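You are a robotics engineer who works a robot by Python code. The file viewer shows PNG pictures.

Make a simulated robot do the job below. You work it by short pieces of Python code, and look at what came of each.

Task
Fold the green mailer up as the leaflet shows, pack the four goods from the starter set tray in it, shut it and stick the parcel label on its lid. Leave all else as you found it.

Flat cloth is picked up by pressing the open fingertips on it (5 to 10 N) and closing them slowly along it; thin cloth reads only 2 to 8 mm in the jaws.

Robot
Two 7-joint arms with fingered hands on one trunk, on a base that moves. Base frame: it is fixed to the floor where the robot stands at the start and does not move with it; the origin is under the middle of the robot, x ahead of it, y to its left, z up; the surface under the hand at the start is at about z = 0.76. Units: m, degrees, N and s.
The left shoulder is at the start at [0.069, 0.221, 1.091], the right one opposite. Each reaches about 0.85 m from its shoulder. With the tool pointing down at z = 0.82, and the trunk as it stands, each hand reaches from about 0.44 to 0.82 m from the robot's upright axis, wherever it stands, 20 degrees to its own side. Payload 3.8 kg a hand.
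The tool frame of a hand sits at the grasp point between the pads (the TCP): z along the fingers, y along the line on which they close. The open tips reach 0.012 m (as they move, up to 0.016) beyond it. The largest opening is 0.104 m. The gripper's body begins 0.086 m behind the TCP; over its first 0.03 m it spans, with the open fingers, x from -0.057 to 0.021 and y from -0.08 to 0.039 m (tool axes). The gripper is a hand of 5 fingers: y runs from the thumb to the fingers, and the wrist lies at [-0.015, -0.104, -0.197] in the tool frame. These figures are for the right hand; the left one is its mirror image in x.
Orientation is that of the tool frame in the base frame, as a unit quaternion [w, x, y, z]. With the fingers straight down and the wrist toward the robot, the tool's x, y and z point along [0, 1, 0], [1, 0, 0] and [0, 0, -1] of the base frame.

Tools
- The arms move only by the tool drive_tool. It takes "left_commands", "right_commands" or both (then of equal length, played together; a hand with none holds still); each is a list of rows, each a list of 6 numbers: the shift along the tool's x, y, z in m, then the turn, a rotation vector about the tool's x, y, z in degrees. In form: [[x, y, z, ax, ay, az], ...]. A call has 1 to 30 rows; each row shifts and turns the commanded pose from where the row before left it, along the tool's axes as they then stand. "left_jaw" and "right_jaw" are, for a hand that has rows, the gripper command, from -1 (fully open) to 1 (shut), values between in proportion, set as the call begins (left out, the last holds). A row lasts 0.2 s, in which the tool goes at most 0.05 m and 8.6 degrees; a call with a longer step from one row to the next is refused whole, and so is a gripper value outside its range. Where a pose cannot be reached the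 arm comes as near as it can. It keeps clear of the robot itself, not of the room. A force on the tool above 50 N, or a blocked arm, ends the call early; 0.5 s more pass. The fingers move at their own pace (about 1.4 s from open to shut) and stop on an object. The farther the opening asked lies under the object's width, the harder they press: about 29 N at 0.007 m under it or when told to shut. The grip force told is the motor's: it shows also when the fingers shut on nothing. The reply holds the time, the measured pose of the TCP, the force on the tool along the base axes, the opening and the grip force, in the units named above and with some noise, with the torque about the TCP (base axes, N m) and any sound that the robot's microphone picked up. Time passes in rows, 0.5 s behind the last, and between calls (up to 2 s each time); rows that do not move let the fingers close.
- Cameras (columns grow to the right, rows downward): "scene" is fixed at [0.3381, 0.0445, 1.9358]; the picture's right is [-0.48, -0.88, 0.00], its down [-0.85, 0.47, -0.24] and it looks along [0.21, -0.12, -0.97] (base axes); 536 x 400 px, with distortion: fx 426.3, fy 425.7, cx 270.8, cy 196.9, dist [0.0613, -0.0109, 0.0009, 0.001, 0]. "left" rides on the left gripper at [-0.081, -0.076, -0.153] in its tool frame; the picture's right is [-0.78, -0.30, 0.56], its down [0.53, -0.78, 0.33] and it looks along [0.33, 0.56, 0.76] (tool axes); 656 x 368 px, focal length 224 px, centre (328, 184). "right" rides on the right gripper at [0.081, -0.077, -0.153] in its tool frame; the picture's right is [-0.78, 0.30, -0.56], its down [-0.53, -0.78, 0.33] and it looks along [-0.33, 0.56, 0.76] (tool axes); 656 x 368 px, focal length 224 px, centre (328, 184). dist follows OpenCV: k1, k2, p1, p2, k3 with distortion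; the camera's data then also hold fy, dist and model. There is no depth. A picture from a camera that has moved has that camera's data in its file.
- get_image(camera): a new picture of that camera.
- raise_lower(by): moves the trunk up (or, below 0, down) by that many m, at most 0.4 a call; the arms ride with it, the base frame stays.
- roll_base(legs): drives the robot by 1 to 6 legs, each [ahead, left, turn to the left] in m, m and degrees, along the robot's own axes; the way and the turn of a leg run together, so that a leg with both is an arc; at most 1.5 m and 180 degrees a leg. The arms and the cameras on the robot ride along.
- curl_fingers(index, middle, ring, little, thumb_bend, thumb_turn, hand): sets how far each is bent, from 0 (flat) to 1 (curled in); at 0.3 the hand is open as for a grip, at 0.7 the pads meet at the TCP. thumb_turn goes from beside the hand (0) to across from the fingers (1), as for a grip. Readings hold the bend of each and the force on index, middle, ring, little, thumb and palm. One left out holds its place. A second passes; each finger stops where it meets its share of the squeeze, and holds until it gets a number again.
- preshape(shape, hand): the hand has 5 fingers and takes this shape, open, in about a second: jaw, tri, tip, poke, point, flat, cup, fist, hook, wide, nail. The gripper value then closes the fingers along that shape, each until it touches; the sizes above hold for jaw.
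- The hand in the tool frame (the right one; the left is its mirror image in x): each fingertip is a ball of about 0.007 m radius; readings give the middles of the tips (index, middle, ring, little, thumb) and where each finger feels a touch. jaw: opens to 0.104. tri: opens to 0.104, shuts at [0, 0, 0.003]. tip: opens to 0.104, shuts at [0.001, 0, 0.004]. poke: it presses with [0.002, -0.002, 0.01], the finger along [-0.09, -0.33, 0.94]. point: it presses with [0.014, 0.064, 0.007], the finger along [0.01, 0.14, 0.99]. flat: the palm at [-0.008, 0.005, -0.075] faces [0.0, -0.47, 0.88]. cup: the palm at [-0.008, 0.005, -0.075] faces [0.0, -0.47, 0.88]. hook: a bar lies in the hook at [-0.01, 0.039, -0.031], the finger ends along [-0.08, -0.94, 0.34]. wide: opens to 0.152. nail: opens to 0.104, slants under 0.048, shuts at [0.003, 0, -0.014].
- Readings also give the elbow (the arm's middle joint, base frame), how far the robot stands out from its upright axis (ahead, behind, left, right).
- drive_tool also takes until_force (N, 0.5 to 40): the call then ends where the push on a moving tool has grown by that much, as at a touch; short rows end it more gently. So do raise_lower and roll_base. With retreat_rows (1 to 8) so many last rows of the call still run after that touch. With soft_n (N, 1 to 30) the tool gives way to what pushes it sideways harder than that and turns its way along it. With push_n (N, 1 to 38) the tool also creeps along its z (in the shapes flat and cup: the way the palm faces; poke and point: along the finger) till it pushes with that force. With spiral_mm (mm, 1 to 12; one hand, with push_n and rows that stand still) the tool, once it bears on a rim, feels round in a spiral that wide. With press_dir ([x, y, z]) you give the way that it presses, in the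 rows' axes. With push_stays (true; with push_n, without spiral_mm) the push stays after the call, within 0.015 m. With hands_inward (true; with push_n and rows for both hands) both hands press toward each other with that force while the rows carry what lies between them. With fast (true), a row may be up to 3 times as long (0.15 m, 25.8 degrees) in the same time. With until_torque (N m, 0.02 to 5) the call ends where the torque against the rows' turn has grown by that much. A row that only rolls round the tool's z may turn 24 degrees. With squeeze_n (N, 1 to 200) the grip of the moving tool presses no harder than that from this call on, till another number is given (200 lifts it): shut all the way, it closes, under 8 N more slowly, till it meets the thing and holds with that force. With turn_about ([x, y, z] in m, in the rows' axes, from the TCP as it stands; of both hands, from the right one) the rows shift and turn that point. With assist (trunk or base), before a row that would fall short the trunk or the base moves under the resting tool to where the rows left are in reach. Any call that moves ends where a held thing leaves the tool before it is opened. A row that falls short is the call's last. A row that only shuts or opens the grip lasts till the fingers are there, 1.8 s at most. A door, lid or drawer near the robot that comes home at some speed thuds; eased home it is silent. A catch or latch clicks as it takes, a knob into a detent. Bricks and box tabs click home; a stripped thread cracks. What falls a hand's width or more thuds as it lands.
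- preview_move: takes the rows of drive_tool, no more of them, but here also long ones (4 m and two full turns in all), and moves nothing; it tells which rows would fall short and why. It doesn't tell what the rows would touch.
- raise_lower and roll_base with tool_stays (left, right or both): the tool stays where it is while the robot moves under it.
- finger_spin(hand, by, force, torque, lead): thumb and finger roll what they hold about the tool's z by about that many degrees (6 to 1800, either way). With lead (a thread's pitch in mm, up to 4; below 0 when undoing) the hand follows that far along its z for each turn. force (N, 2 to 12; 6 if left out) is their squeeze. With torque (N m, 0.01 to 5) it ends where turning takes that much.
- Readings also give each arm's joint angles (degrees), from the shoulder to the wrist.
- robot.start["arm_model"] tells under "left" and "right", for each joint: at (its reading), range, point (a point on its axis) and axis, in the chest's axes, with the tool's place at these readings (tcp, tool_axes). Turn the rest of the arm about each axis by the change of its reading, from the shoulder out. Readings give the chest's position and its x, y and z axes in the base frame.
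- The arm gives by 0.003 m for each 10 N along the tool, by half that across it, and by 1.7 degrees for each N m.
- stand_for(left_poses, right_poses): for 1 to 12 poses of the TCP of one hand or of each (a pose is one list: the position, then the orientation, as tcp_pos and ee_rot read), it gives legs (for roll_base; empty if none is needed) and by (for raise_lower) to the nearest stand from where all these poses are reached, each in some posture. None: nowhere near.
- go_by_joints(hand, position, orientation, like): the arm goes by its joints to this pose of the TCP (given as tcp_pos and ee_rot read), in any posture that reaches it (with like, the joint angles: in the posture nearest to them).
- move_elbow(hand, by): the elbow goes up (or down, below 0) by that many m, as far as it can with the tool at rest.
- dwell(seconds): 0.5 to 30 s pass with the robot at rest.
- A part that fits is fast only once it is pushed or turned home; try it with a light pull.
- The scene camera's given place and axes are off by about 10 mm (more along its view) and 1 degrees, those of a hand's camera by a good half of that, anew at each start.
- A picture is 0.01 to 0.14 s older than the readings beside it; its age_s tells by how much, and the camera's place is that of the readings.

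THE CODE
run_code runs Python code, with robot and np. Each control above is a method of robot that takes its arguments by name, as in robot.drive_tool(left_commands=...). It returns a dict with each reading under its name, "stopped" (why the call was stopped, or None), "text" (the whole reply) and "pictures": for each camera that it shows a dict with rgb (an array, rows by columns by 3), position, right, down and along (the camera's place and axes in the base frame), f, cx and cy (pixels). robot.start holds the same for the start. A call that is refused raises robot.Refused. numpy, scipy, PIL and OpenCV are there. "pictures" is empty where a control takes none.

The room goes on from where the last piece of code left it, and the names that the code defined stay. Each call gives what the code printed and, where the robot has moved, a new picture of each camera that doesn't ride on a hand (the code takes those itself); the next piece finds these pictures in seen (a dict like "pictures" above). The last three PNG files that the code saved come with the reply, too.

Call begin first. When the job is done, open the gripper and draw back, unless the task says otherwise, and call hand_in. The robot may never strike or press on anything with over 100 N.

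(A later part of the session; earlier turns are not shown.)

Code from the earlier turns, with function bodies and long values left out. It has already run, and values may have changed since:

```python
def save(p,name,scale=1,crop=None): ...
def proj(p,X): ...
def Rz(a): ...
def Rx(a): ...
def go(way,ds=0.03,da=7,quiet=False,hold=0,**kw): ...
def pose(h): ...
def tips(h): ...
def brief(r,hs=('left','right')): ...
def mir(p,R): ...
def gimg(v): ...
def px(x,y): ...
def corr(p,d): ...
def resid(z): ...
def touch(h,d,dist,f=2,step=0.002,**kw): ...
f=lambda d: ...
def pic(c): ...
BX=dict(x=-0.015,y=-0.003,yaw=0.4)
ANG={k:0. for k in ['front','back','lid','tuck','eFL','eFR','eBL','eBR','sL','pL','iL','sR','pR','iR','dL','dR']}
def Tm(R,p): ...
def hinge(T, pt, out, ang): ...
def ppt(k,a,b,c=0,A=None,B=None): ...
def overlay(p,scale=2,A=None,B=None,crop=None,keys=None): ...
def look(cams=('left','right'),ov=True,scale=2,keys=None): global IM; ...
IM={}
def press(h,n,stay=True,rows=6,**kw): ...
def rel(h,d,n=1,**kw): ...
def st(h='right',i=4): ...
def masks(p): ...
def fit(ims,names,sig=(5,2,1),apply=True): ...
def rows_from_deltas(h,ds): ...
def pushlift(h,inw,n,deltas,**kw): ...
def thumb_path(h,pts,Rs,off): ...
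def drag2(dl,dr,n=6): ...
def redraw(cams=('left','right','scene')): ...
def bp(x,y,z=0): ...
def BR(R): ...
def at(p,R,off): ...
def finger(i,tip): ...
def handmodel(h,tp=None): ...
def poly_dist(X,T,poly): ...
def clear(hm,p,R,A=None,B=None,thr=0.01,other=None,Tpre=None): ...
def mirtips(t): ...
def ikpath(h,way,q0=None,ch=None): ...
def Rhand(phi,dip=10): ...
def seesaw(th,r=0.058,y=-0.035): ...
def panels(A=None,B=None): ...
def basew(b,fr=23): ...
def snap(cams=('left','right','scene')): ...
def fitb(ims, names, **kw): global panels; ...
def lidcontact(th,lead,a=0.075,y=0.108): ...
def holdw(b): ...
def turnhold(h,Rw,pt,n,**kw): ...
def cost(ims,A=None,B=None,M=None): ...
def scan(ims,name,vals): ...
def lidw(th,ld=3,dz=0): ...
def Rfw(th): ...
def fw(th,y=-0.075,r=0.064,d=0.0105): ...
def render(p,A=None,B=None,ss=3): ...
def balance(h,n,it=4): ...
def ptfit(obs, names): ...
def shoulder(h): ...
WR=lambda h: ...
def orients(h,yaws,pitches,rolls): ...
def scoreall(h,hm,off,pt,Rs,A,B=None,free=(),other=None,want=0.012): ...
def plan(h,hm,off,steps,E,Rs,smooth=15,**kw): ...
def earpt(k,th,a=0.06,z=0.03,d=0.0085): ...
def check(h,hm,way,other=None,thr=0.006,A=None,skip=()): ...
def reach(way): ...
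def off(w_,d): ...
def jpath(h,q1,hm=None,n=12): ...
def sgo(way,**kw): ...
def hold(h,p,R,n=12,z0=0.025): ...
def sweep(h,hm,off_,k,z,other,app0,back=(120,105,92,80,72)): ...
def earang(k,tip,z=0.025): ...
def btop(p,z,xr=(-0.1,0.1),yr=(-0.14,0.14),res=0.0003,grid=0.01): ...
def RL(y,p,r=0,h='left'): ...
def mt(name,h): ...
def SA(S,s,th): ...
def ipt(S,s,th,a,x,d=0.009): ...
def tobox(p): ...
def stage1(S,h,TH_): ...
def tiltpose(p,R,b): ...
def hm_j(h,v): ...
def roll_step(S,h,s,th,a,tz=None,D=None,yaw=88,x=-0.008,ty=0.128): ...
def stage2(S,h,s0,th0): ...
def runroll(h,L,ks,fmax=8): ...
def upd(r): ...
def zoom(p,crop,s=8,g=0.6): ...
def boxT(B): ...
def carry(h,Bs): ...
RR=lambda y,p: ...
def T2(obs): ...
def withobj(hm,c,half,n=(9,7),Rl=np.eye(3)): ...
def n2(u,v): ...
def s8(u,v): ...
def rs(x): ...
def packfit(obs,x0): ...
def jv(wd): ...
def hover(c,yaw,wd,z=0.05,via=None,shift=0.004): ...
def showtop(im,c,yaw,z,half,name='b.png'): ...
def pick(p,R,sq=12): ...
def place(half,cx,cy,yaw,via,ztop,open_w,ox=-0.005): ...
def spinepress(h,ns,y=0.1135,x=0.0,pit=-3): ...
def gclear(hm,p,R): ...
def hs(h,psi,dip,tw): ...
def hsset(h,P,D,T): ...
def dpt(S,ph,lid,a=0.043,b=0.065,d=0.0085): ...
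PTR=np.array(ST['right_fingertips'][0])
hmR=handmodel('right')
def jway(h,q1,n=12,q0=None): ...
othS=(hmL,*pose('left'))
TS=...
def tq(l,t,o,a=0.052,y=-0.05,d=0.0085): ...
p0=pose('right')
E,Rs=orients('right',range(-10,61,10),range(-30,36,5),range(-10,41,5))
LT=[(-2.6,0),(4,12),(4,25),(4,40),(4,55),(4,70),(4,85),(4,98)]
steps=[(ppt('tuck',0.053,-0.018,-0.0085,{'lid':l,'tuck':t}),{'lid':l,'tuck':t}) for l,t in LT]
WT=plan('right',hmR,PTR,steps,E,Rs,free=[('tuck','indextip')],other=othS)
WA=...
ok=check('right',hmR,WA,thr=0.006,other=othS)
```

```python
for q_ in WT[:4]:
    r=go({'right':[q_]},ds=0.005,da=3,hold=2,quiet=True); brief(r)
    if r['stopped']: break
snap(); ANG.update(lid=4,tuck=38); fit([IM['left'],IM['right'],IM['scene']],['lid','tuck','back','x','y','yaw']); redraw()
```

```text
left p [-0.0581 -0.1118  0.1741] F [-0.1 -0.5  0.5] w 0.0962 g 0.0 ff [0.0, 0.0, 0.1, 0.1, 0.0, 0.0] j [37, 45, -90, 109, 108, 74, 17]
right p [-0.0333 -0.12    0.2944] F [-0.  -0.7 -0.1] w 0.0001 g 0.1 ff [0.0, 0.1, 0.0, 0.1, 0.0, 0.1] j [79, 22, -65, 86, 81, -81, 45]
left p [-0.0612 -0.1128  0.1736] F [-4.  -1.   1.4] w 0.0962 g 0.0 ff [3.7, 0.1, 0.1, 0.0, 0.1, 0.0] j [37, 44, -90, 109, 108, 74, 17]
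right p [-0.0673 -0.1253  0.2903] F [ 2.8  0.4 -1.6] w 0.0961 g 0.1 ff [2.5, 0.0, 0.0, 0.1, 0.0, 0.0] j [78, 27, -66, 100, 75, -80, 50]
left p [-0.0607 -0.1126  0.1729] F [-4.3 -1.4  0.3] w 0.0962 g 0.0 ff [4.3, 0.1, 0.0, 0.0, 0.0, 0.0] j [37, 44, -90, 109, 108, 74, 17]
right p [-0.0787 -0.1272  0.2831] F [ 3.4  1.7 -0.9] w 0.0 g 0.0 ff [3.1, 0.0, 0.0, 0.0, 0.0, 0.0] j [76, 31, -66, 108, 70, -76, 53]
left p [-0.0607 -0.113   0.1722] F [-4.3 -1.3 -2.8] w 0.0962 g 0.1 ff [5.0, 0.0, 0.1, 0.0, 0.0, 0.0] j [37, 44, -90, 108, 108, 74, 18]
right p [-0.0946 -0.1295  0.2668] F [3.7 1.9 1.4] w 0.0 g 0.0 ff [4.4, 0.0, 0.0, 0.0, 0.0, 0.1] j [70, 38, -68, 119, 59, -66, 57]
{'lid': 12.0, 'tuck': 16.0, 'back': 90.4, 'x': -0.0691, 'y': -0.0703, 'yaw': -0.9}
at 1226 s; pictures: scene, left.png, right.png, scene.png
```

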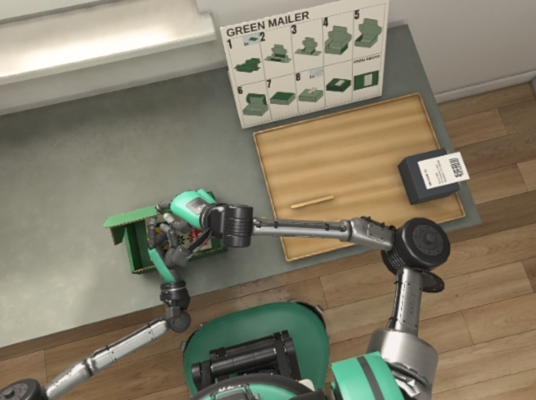

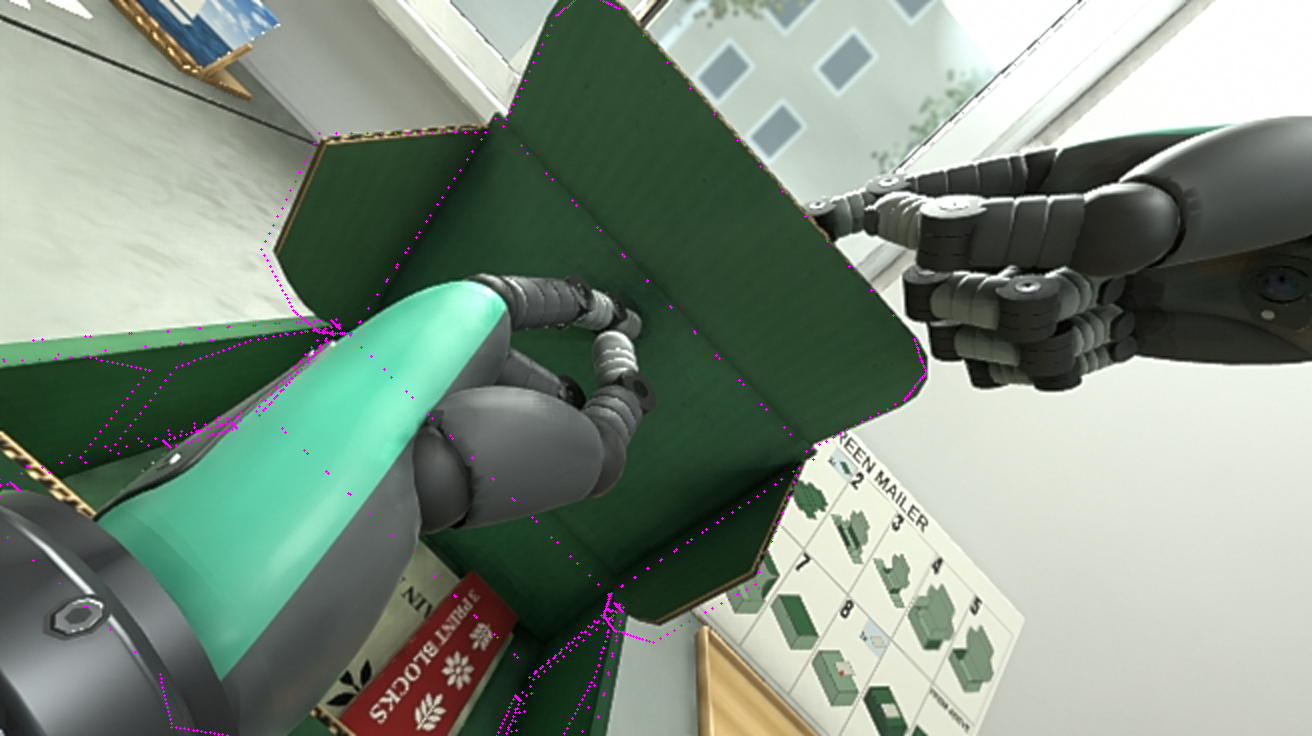

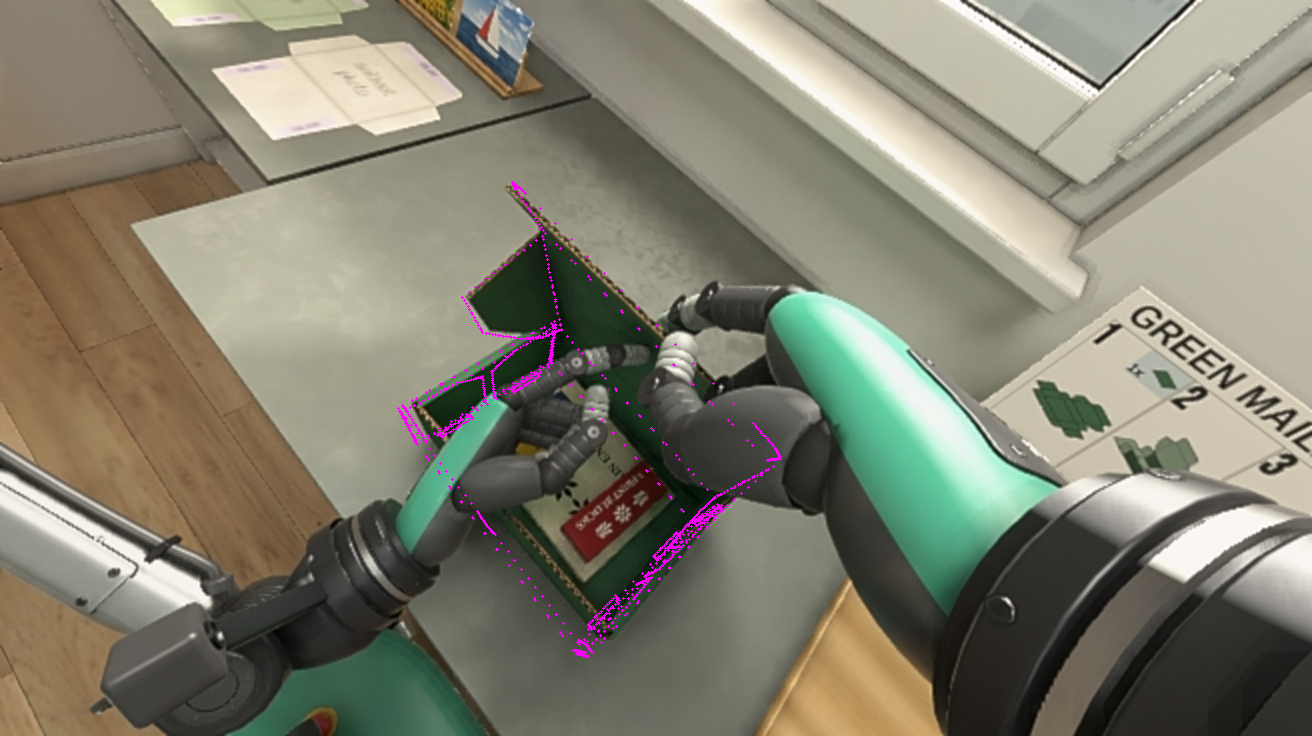

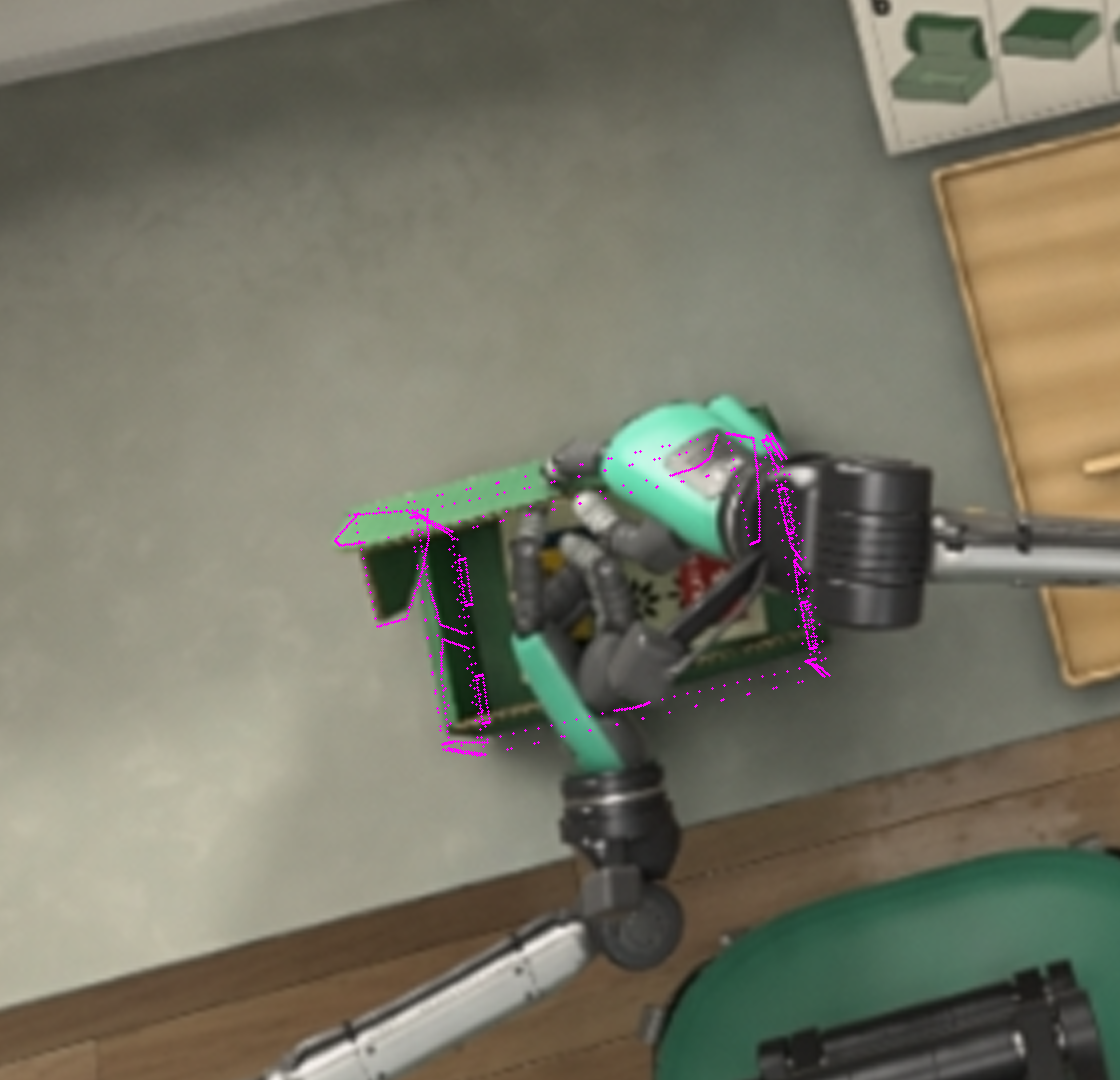

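```python
ims=[IM['left'],IM['right'],IM['scene']]
BX.update(x=-0.057,y=-0.07,yaw=3); ANG.update(lid=17,tuck=16,back=90)
fit(ims,['lid','tuck','x','y','yaw'],sig=(6,3,1)); fit(ims,['lid','tuck','back','x','y','yaw','dL'],sig=(2,1)); redraw()
def inpanel(k,X): return (np.linalg.inv(panels()[k][0])@np.r_[X,1])[:3].round(4)
print(inpanel('lid',tips('left')[0]),inpanel('tuck',tips('right')[0]))
```

```text
{'lid': 14.7, 'tuck': 12.1, 'x': -0.0651, 'y': -0.0701, 'yaw': -1.1}
{'lid': 10.6, 'tuck': 15.3, 'back': 92.1, 'x': -0.0672, 'y': -0.0699, 'yaw': -0.7, 'dL': 87.9}
[0.1264 0.0011 0.0009] [ 0.0525 -0.019  -0.008 ]
at 1226 s; pictures: left.png, right.png, scene.png
```

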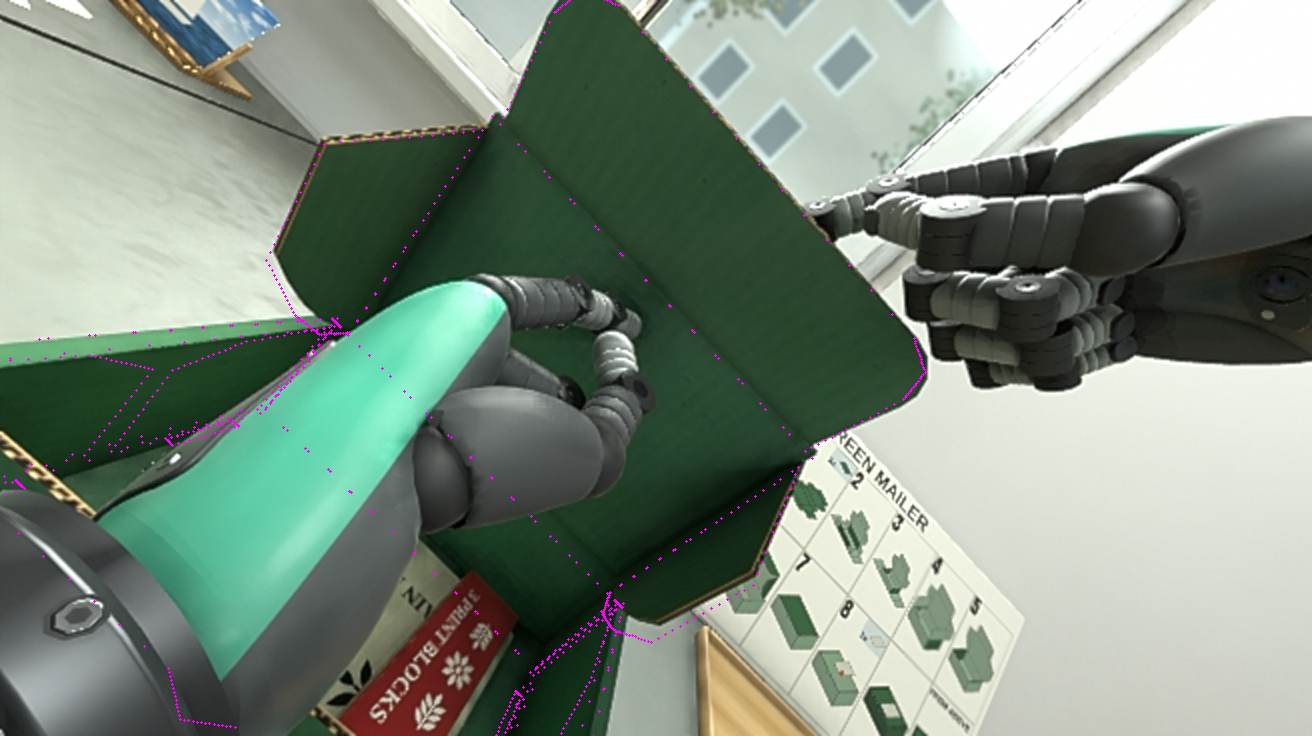

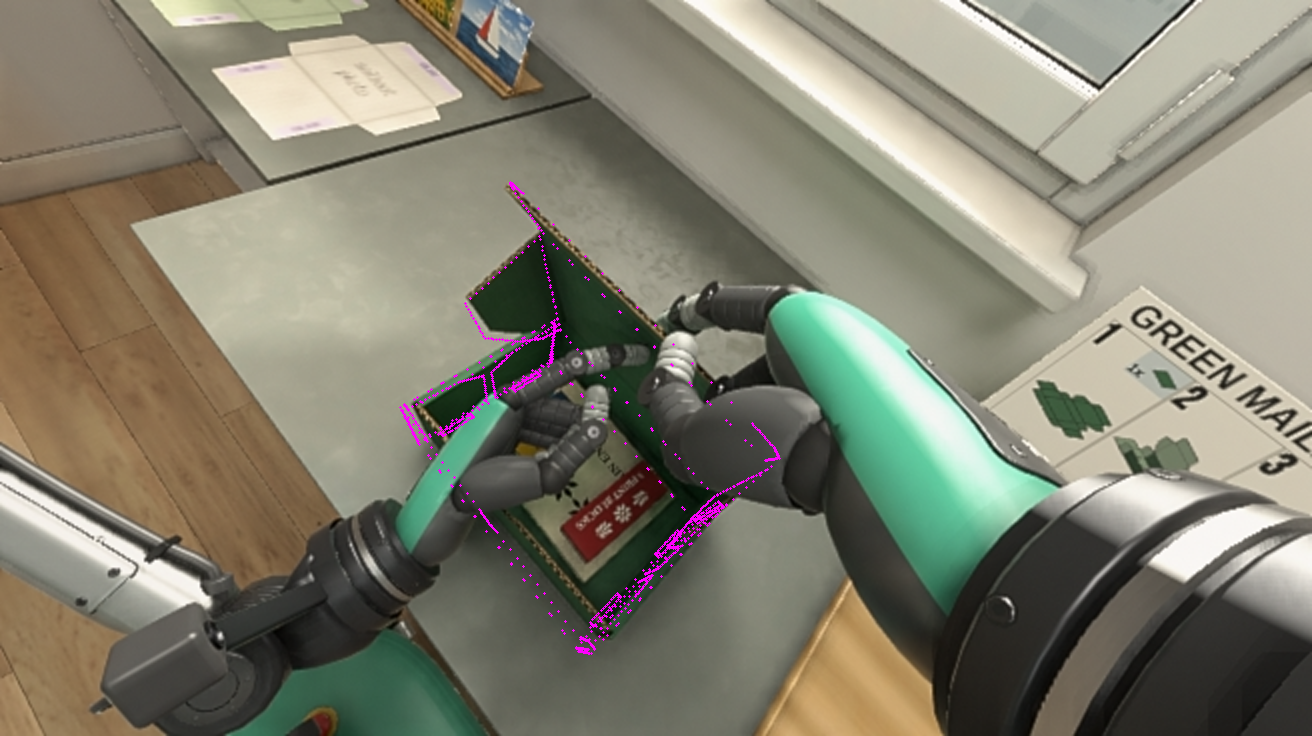

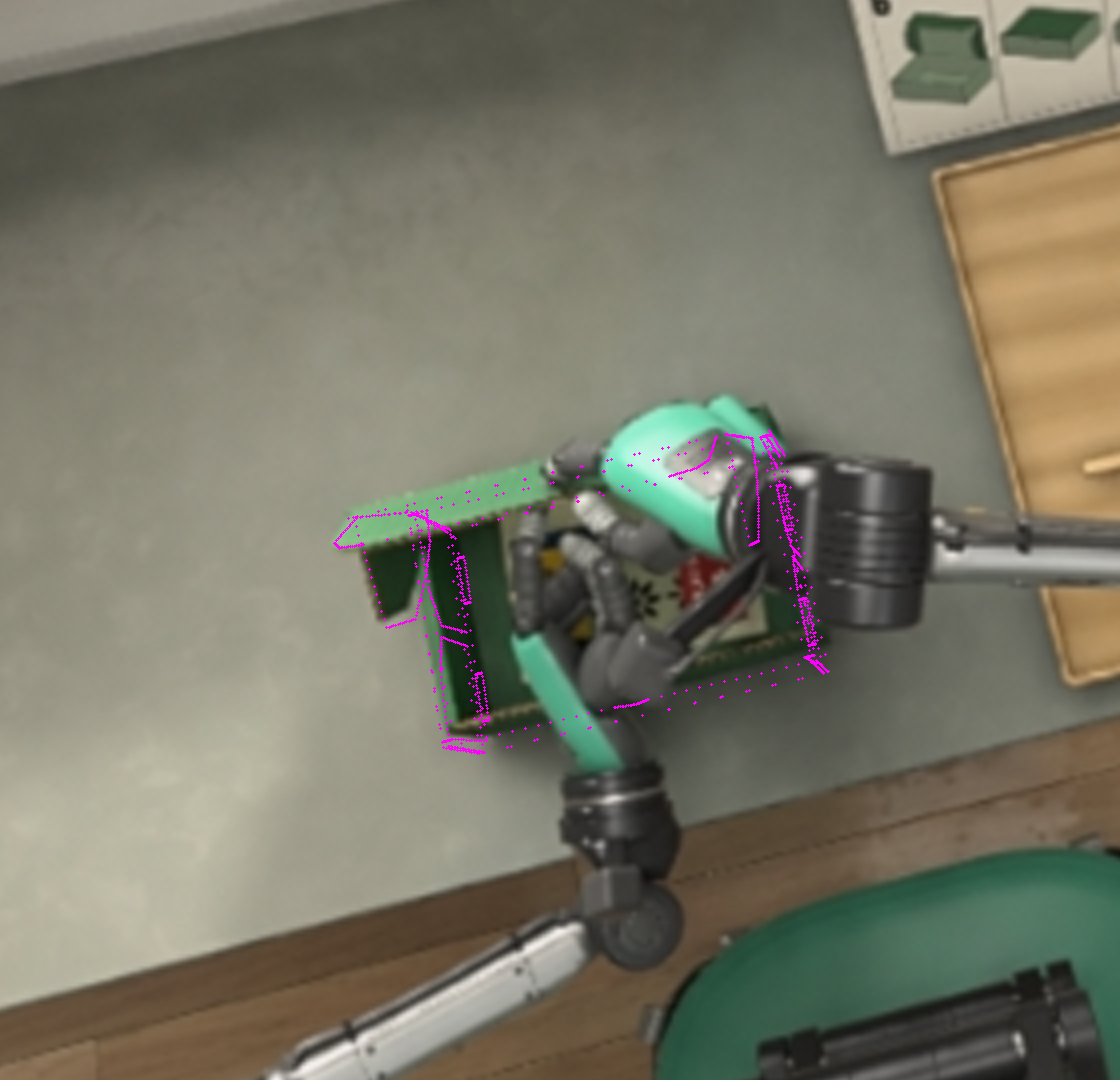

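```python
save(IM['left'],'a.png',4,crop=(120,30,440,330))
save(IM['right'],'b.png',5,crop=(190,80,400,335))
save(IM['scene'],'c.png',8,crop=(95,180,240,285))
```

```text
at 1226 s; pictures: a.png, b.png, c.png
```

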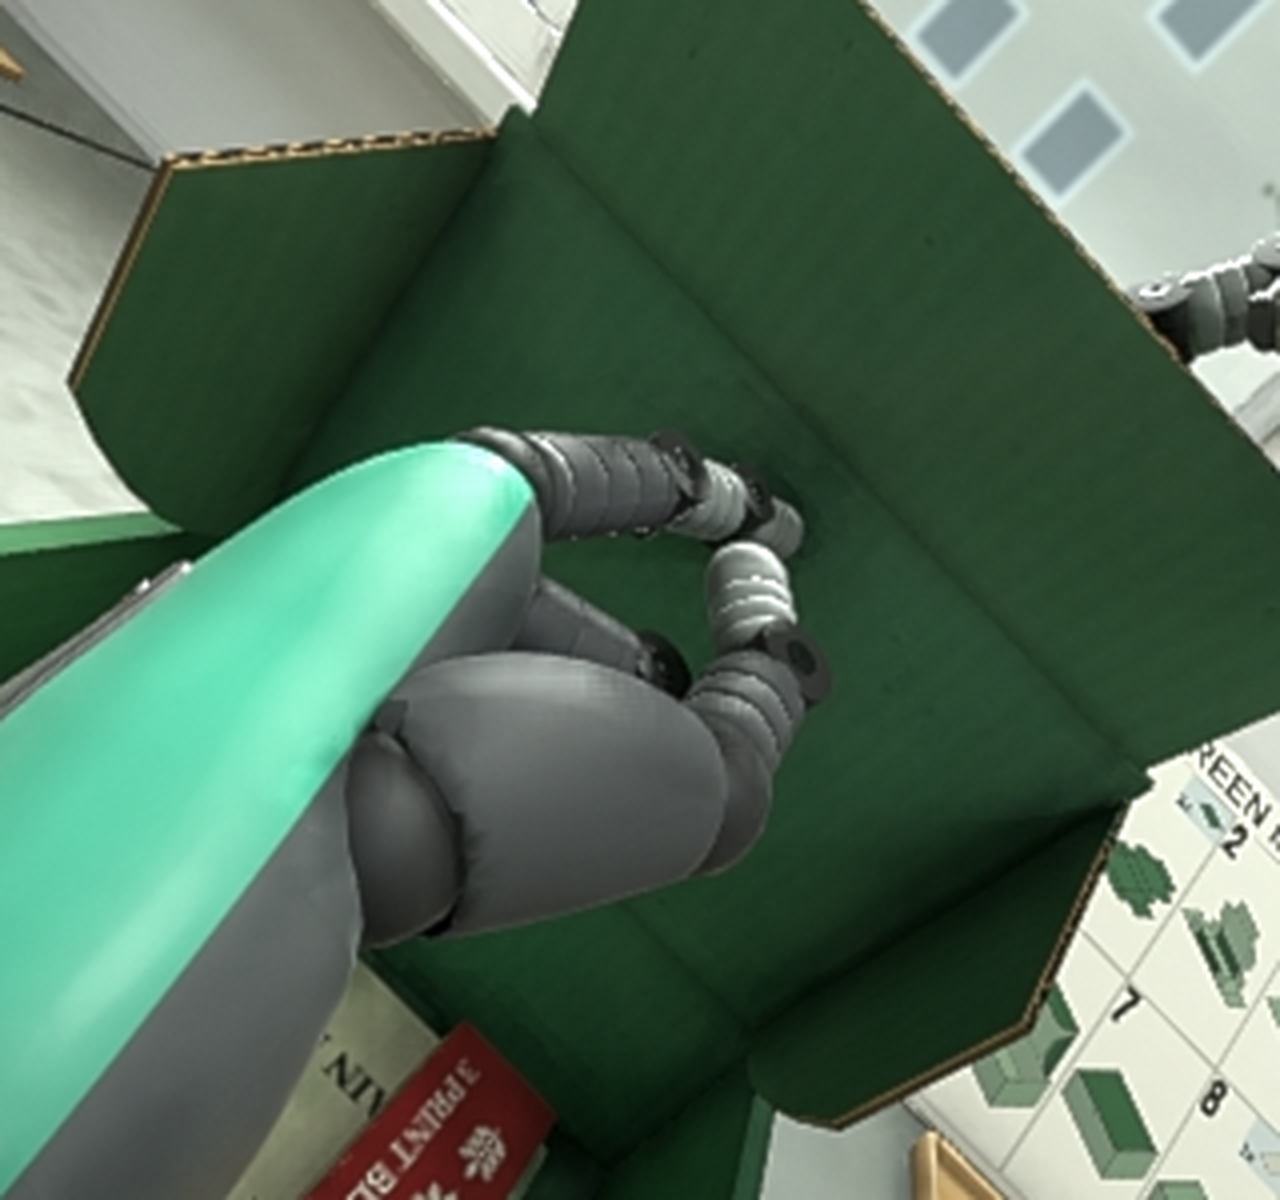

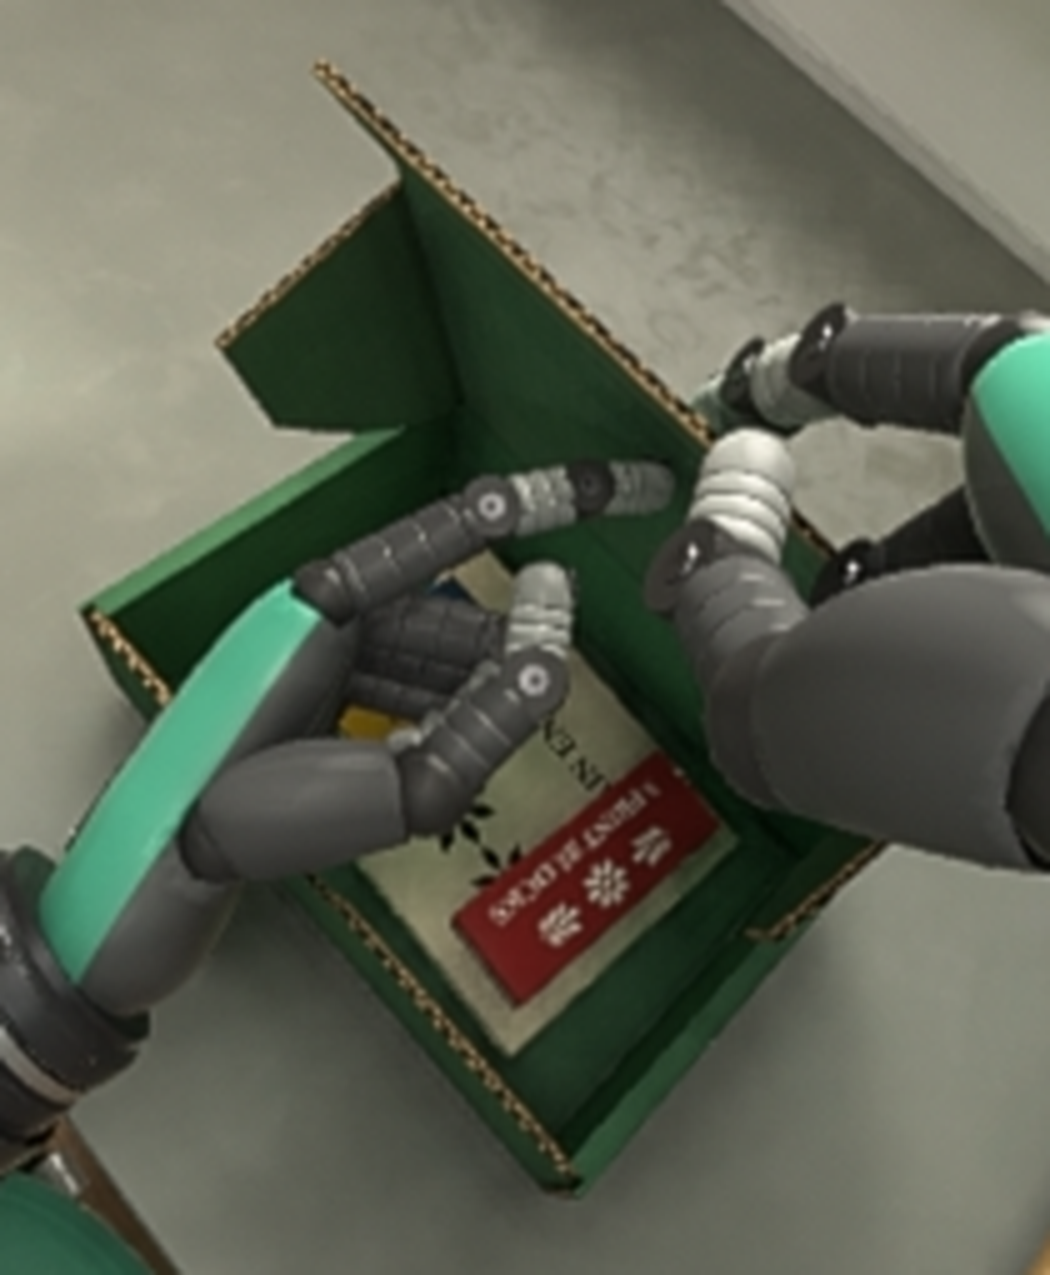

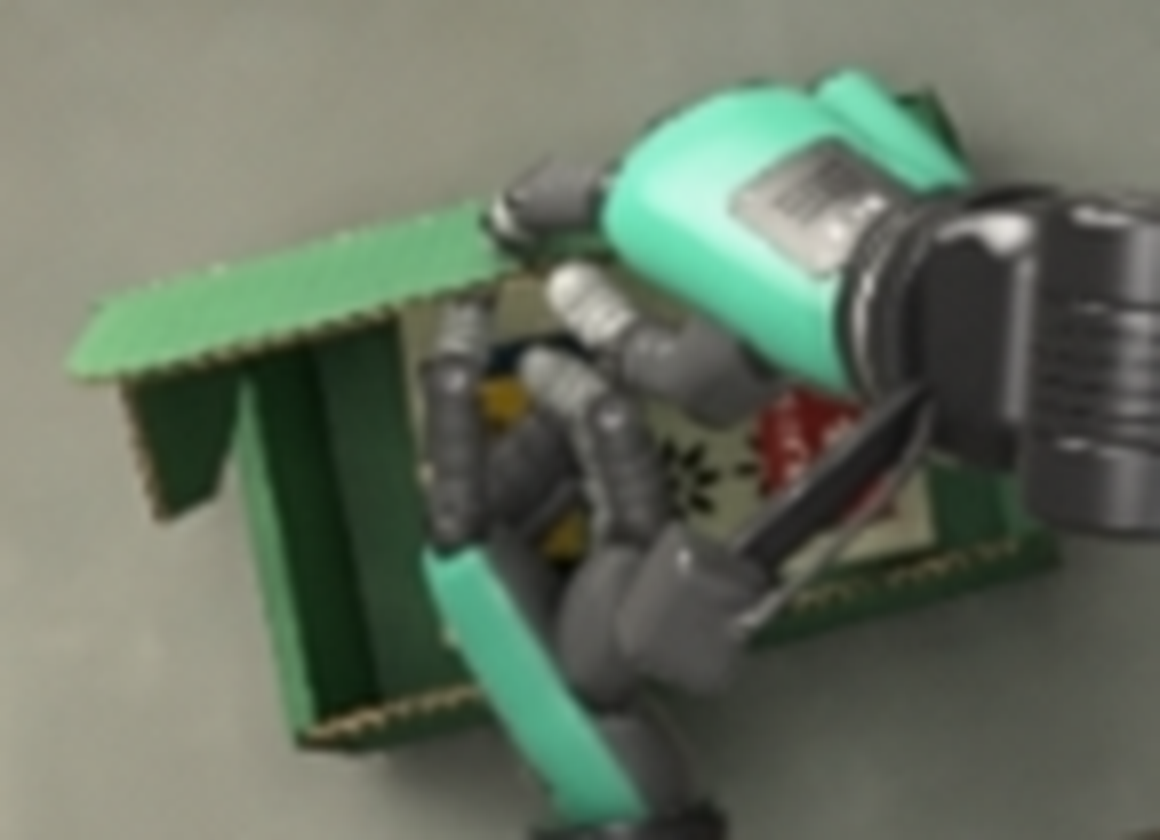

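```python
from scipy.optimize import least_squares
def pfit(obs,names,apply=True,prior=None):
    x0=np.array([BX[n] if n in BX else ANG[n] for n in names],float)
    sc=np.array([0.001 if n in 'xyz' else 1.0 for n in names])
    def un(x): return {n:v for n,v in zip(names,x) if n in ANG},{n:v for n,v in zip(names,x) if n in BX}
    def rs(z):
        P=panels(*un(x0+z*sc)); out=[]
        for p,(u,v),k,a,b in obs:
            X=(P[k][0]@np.array([a,b,0,1]))[:3]; d=(X-p['position'])@p['along']
            out+=list((proj(p,X)[0]-[u,v])*d/p['f']*1000*(0.5 if d>0.8 else 1))
        return np.r_[out,z*0.02]
    s=least_squares(rs,np.zeros(len(names)),loss='soft_l1',f_scale=1.5); x=x0+s.x*sc
    if apply: a,b=un(x); ANG.update(a); BX.update(b)
    print({n:round(float(v),4 if n in 'xyz' else 1) for n,v in zip(names,x)}); print(np.linalg.norm(s.fun[:2*len(obs)].reshape(-1,2),axis=1).round(1))
def cp(x0,y0,s): return lambda u,v:(x0+(u+.5)/s-.5,y0+(v+.5)/s-.5)
a=cp(120,30,4); b=cp(190,80,5); c=cp(95,180,8); L_,R__,S_=IM['left'],IM['right'],IM['scene']
obs=[(L_,a(166,160),'dL',.065,-.119),(L_,a(70,384),'dL',.065,-.065),(L_,a(515,105),'lid',.149,.106),(L_,a(1152,780),'lid',.149,-.106),(L_,a(1028,1025),'dR',.065,.119),(L_,a(840,1127),'dR',.065,.065),(L_,a(750,1030),'lid',0,-.106),(L_,a(605,1165),'base',.076,-.111),
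(R__,b(220,346),'dL',.065,-.119),(R__,b(275,425),'dL',.065,-.065),(R__,b(400,175),'lid',.149,.106),(R__,b(318,65),'tuck',.068,.085),(R__,b(85,610),'sL',.0755,.077),(R__,b(582,1195),'sR',.0755,-.077),(R__,b(752,937),'dR',.065,.119),
(S_,c(298,742),'sL',.0755,.077),(S_,c(163,518),'dL',.065,-.119),(S_,c(1057,565),'base',-.077,-.118)]
for o in obs: print(o[2:],tobox(ppt(*o[2:])).round(3))
pfit(obs,['x','y','yaw','lid','tuck','back','dL','dR'],apply=False)
pfit(obs,['x','y','yaw','lid','tuck','back','dL','dR','pitch'])
redraw()
print(inpanel('lid',tips('left')[0]),inpanel('tuck',tips('right')[0]))
```

```text
('dL', 0.065, -0.119) [-0.015  0.108  0.178]
('dL', 0.065, -0.065) [-0.004  0.108  0.126]
('lid', 0.149, 0.106) [0.041 0.106 0.222]
('lid', 0.149, -0.106) [ 0.041 -0.106  0.222]
('dR', 0.065, 0.119) [-0.015 -0.103  0.178]
('dR', 0.065, 0.065) [-0.003 -0.103  0.126]
('lid', 0, -0.106) [ 0.074 -0.106  0.077]
('base', 0.076, -0.111) [ 0.076 -0.111  0.002]
('dL', 0.065, -0.119) [-0.015  0.108  0.178]
('dL', 0.065, -0.065) [-0.004  0.108  0.126]
('lid', 0.149, 0.106) [0.041 0.106 0.222]
('tuck', 0.068, 0.085) [0.009 0.085 0.282]
('sL', 0.0755, 0.077) [-0.077  0.118  0.077]
('sR', 0.0755, -0.077) [-0.077 -0.118  0.077]
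('dR', 0.065, 0.119) [-0.015 -0.103  0.178]
('sL', 0.0755, 0.077) [-0.077  0.118  0.077]
('dL', 0.065, -0.119) [-0.015  0.108  0.178]
('base', -0.077, -0.118) [-0.077 -0.118  0.002]
{'x': -0.0538, 'y': -0.0713, 'yaw': 1.4, 'lid': 9.8, 'tuck': 18.7, 'back': 94.1, 'dL': 82.1, 'dR': 92.3}
[1.1 2.3 3.9 5.8 1.7 2.4 3.1 3.4 0.6 1.9 2.7 7.2 0.2 0.9 8.1 0.6 1.  0.8]
{'x': -0.0523, 'y': -0.0715, 'yaw': 0.8, 'lid': 10.0, 'tuck': 17.3, 'back': 93.7, 'dL': 83.3, 'dR': 94.3, 'pitch': 1.8}
[0.9 0.4 0.3 1.1 1.  2.2 0.8 1.7 1.2 1.6 2.8 3.8 0.5 1.5 4.7 0.9 1.4 0.8]
[0.1247 0.0018 0.006 ] [ 0.0514 -0.0178 -0.0075]
at 1226 s; pictures: left.png, right.png, scene.png
```

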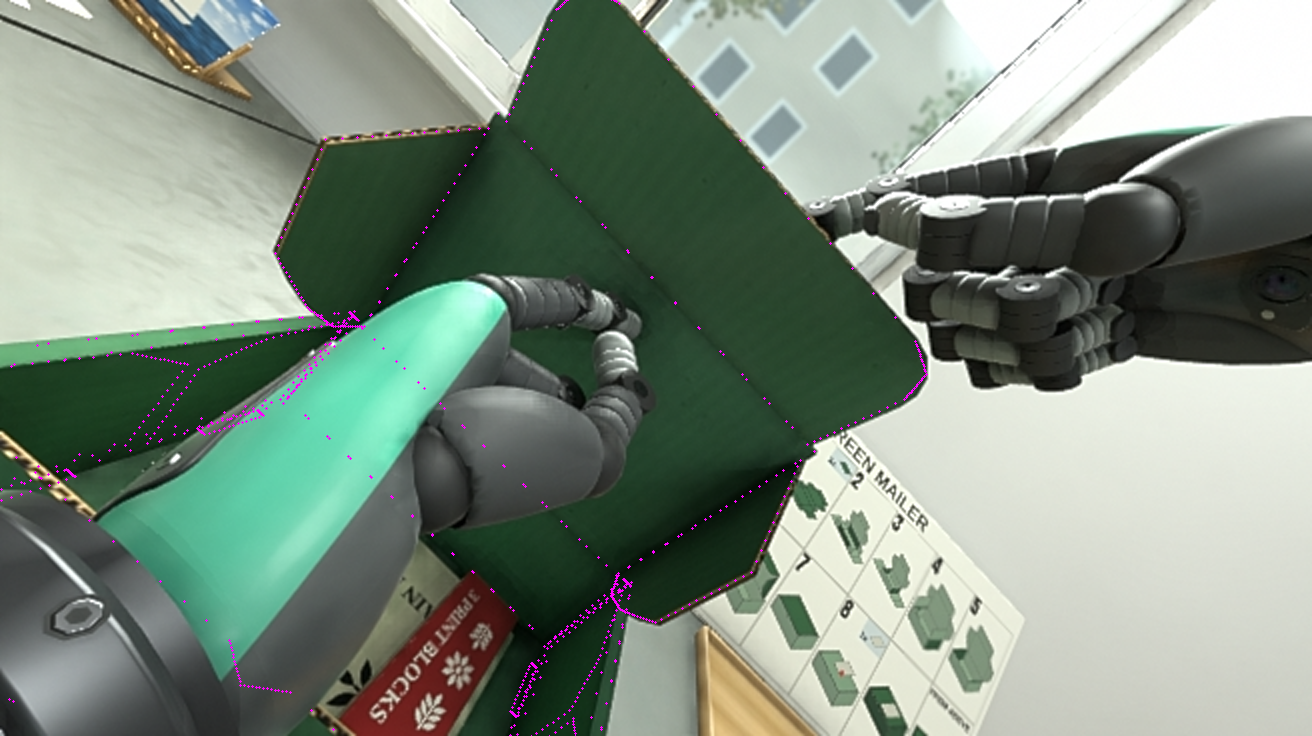

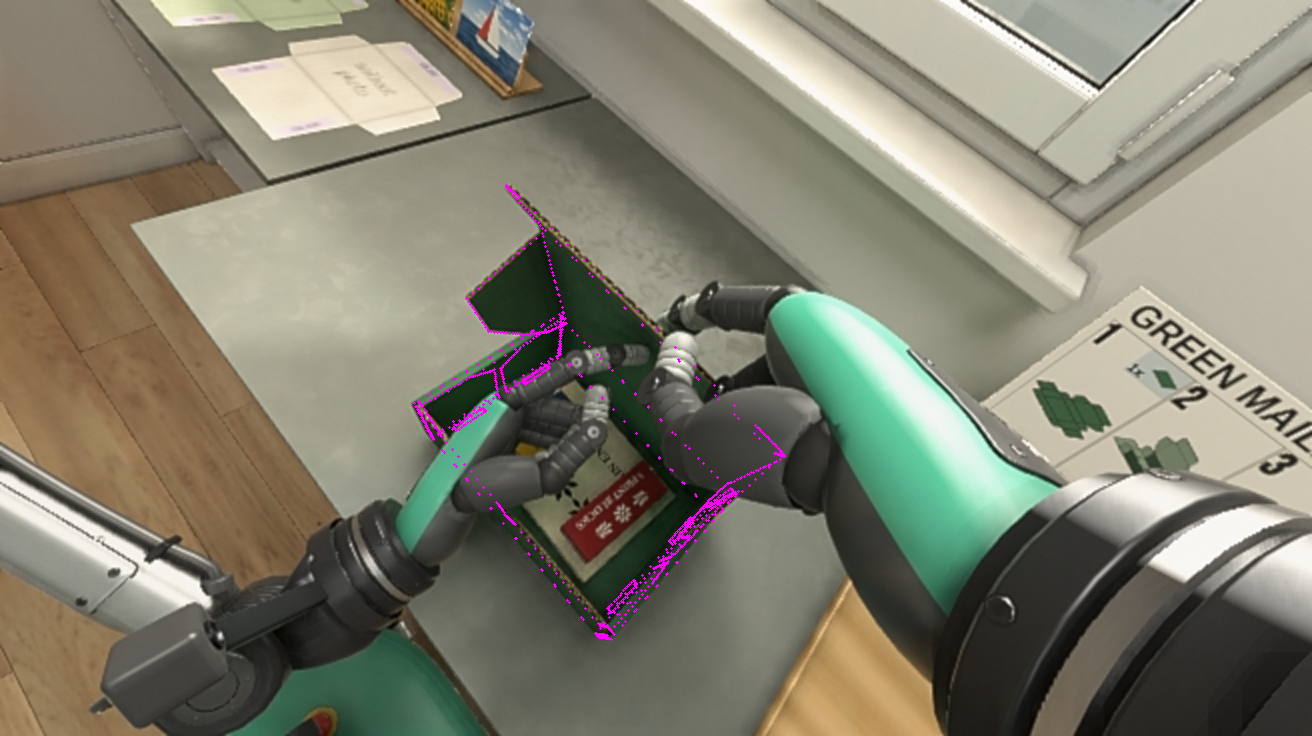

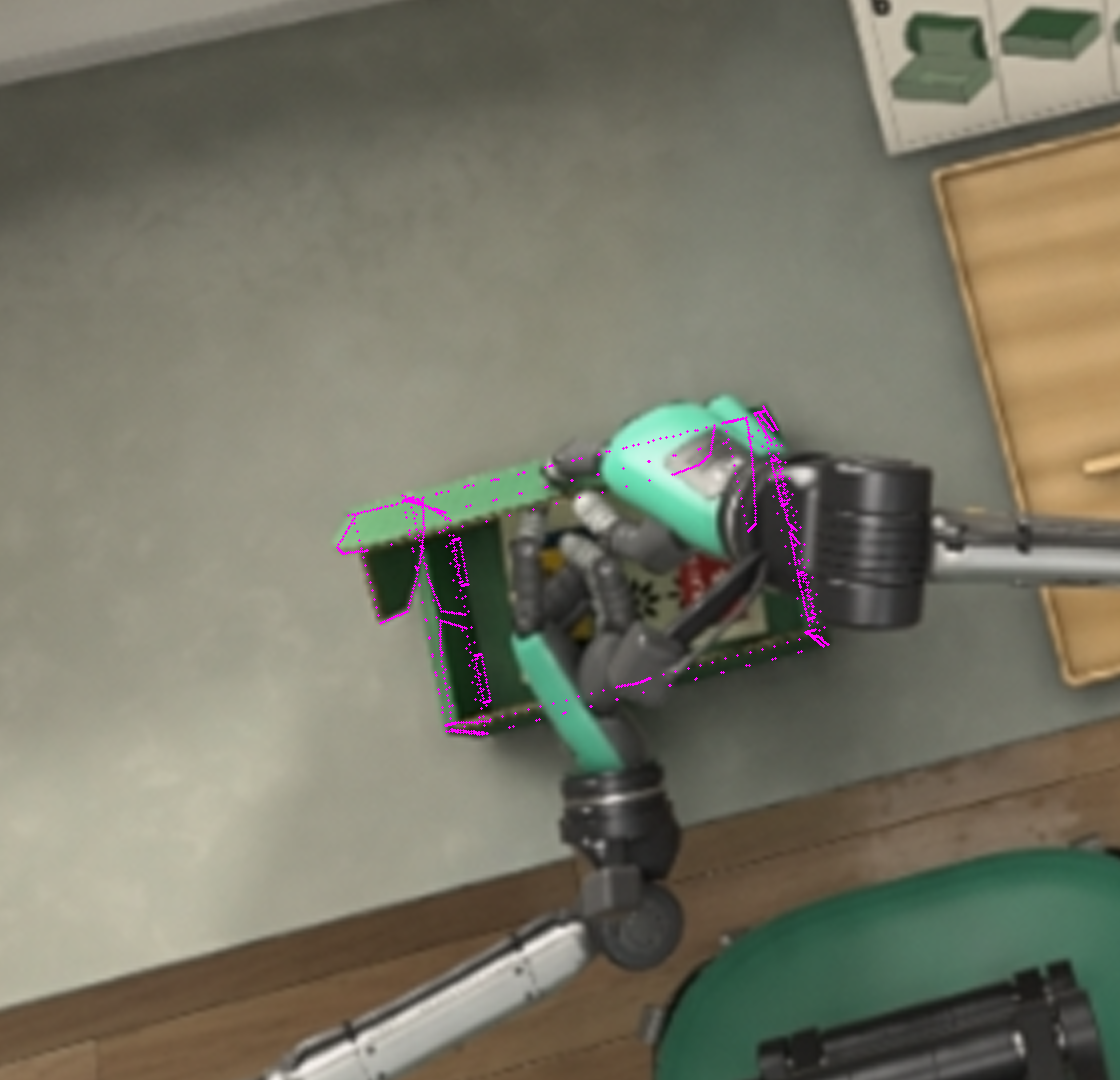

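```python
pl0=inpanel('lid',tips('left')[0]); 
BX['pitch']=0; ANG['lid']=11.8
print(ppt('lid',*pl0)-tips('left')[0], ppt('tuck',0.0514,-0.0178,-0.0075)-tips('right')[0])
dz=np.array([0,0,-0.004])
RT=lambda p: Rz(6)@RL(20,p,20,'right')
def tq2(t,p,a=0.053,y=-0.012): return at(ppt('tuck',a,y,-0.0075,{'tuck':t}),RT(p),PTR)
W_=[tq2(20,0),tq2(32,-2),tq2(45,-5)]
print([clear(hmR,*q_,A={'tuck':t},thr=0.008) for q_,t in zip(W_,(20,32,45))])
pl=pose('left')
r=sgo({'left':[(pl[0]+dz,pl[1])],'right':W_[:1]},ds=0.002,hold=2)
for q_ in W_[1:]:
    r=go({'right':[q_]},ds=0.004,da=3,hold=2,quiet=True); brief(r)
snap(); ANG.update(tuck=42); fit([IM['left'],IM['right'],IM['scene']],['lid','tuck','x','y','yaw'],sig=(3,1)); redraw()
print(inpanel('lid',tips('left')[0]),inpanel('tuck',tips('right')[0]))
```

```text
[ 0.0024  0.     -0.0046] [ 0.0024  0.     -0.0047]
[[(0, 'tuck', 'indextip'), (8, 'tuck', 'ring')], [(0, 'tuck', 'indextip')], [(0, 'tuck', 'indextip')]]
left p [-0.0621 -0.1112  0.1691] F [-3.4  1.  -0.7] w 0.0 g 0.0 ff [3.5, 0.0, 0.0, 0.1, 0.1, 0.1] j [37, 44, -90, 108, 108, 74, 18]
right p [-0.0948 -0.1241  0.2626] F [ 3.5 -1.3  2.3] w 0.0958 g 0.0 ff [3.0, 0.1, 0.0, 0.0, 0.1, 0.0] j [70, 36, -68, 118, 58, -67, 58]
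left p [-0.062  -0.1109  0.1692] F [-3.2  1.3 -0.6] w 0.096 g 0.0 ff [3.6, 0.1, 0.1, 0.1, 0.0, 0.0] j [37, 44, -90, 108, 108, 74, 18]
right p [-0.1006 -0.1215  0.2554] F [ 2.5 -1.4  1.6] w 0.0 g 0.1 ff [3.2, 0.0, 0.0, 0.0, 0.0, 0.0] j [68, 38, -69, 121, 54, -66, 60]
left p [-0.0608 -0.1135  0.1688] F [-5.6 -0.2 -3.2] w 0.096 g 0.0 ff [5.9, 0.1, 0.1, 0.0, 0.0, 0.1] j [37, 44, -90, 108, 108, 74, 18]
right p [-0.1111 -0.1207  0.2447] F [4.7 0.8 2. ] w 0.0 g 0.0 ff [4.7, 0.0, 0.0, 0.0, 0.0, 0.0] j [65, 40, -70, 124, 48, -62, 61]
{'lid': 15.2, 'tuck': 32.0, 'x': -0.0479, 'y': -0.0668, 'yaw': -4.2}
[ 0.1288 -0.0019  0.0059] [ 0.0525 -0.0153 -0.0069]
at 1231 s; pictures: scene, left.png, right.png, scene.png
```

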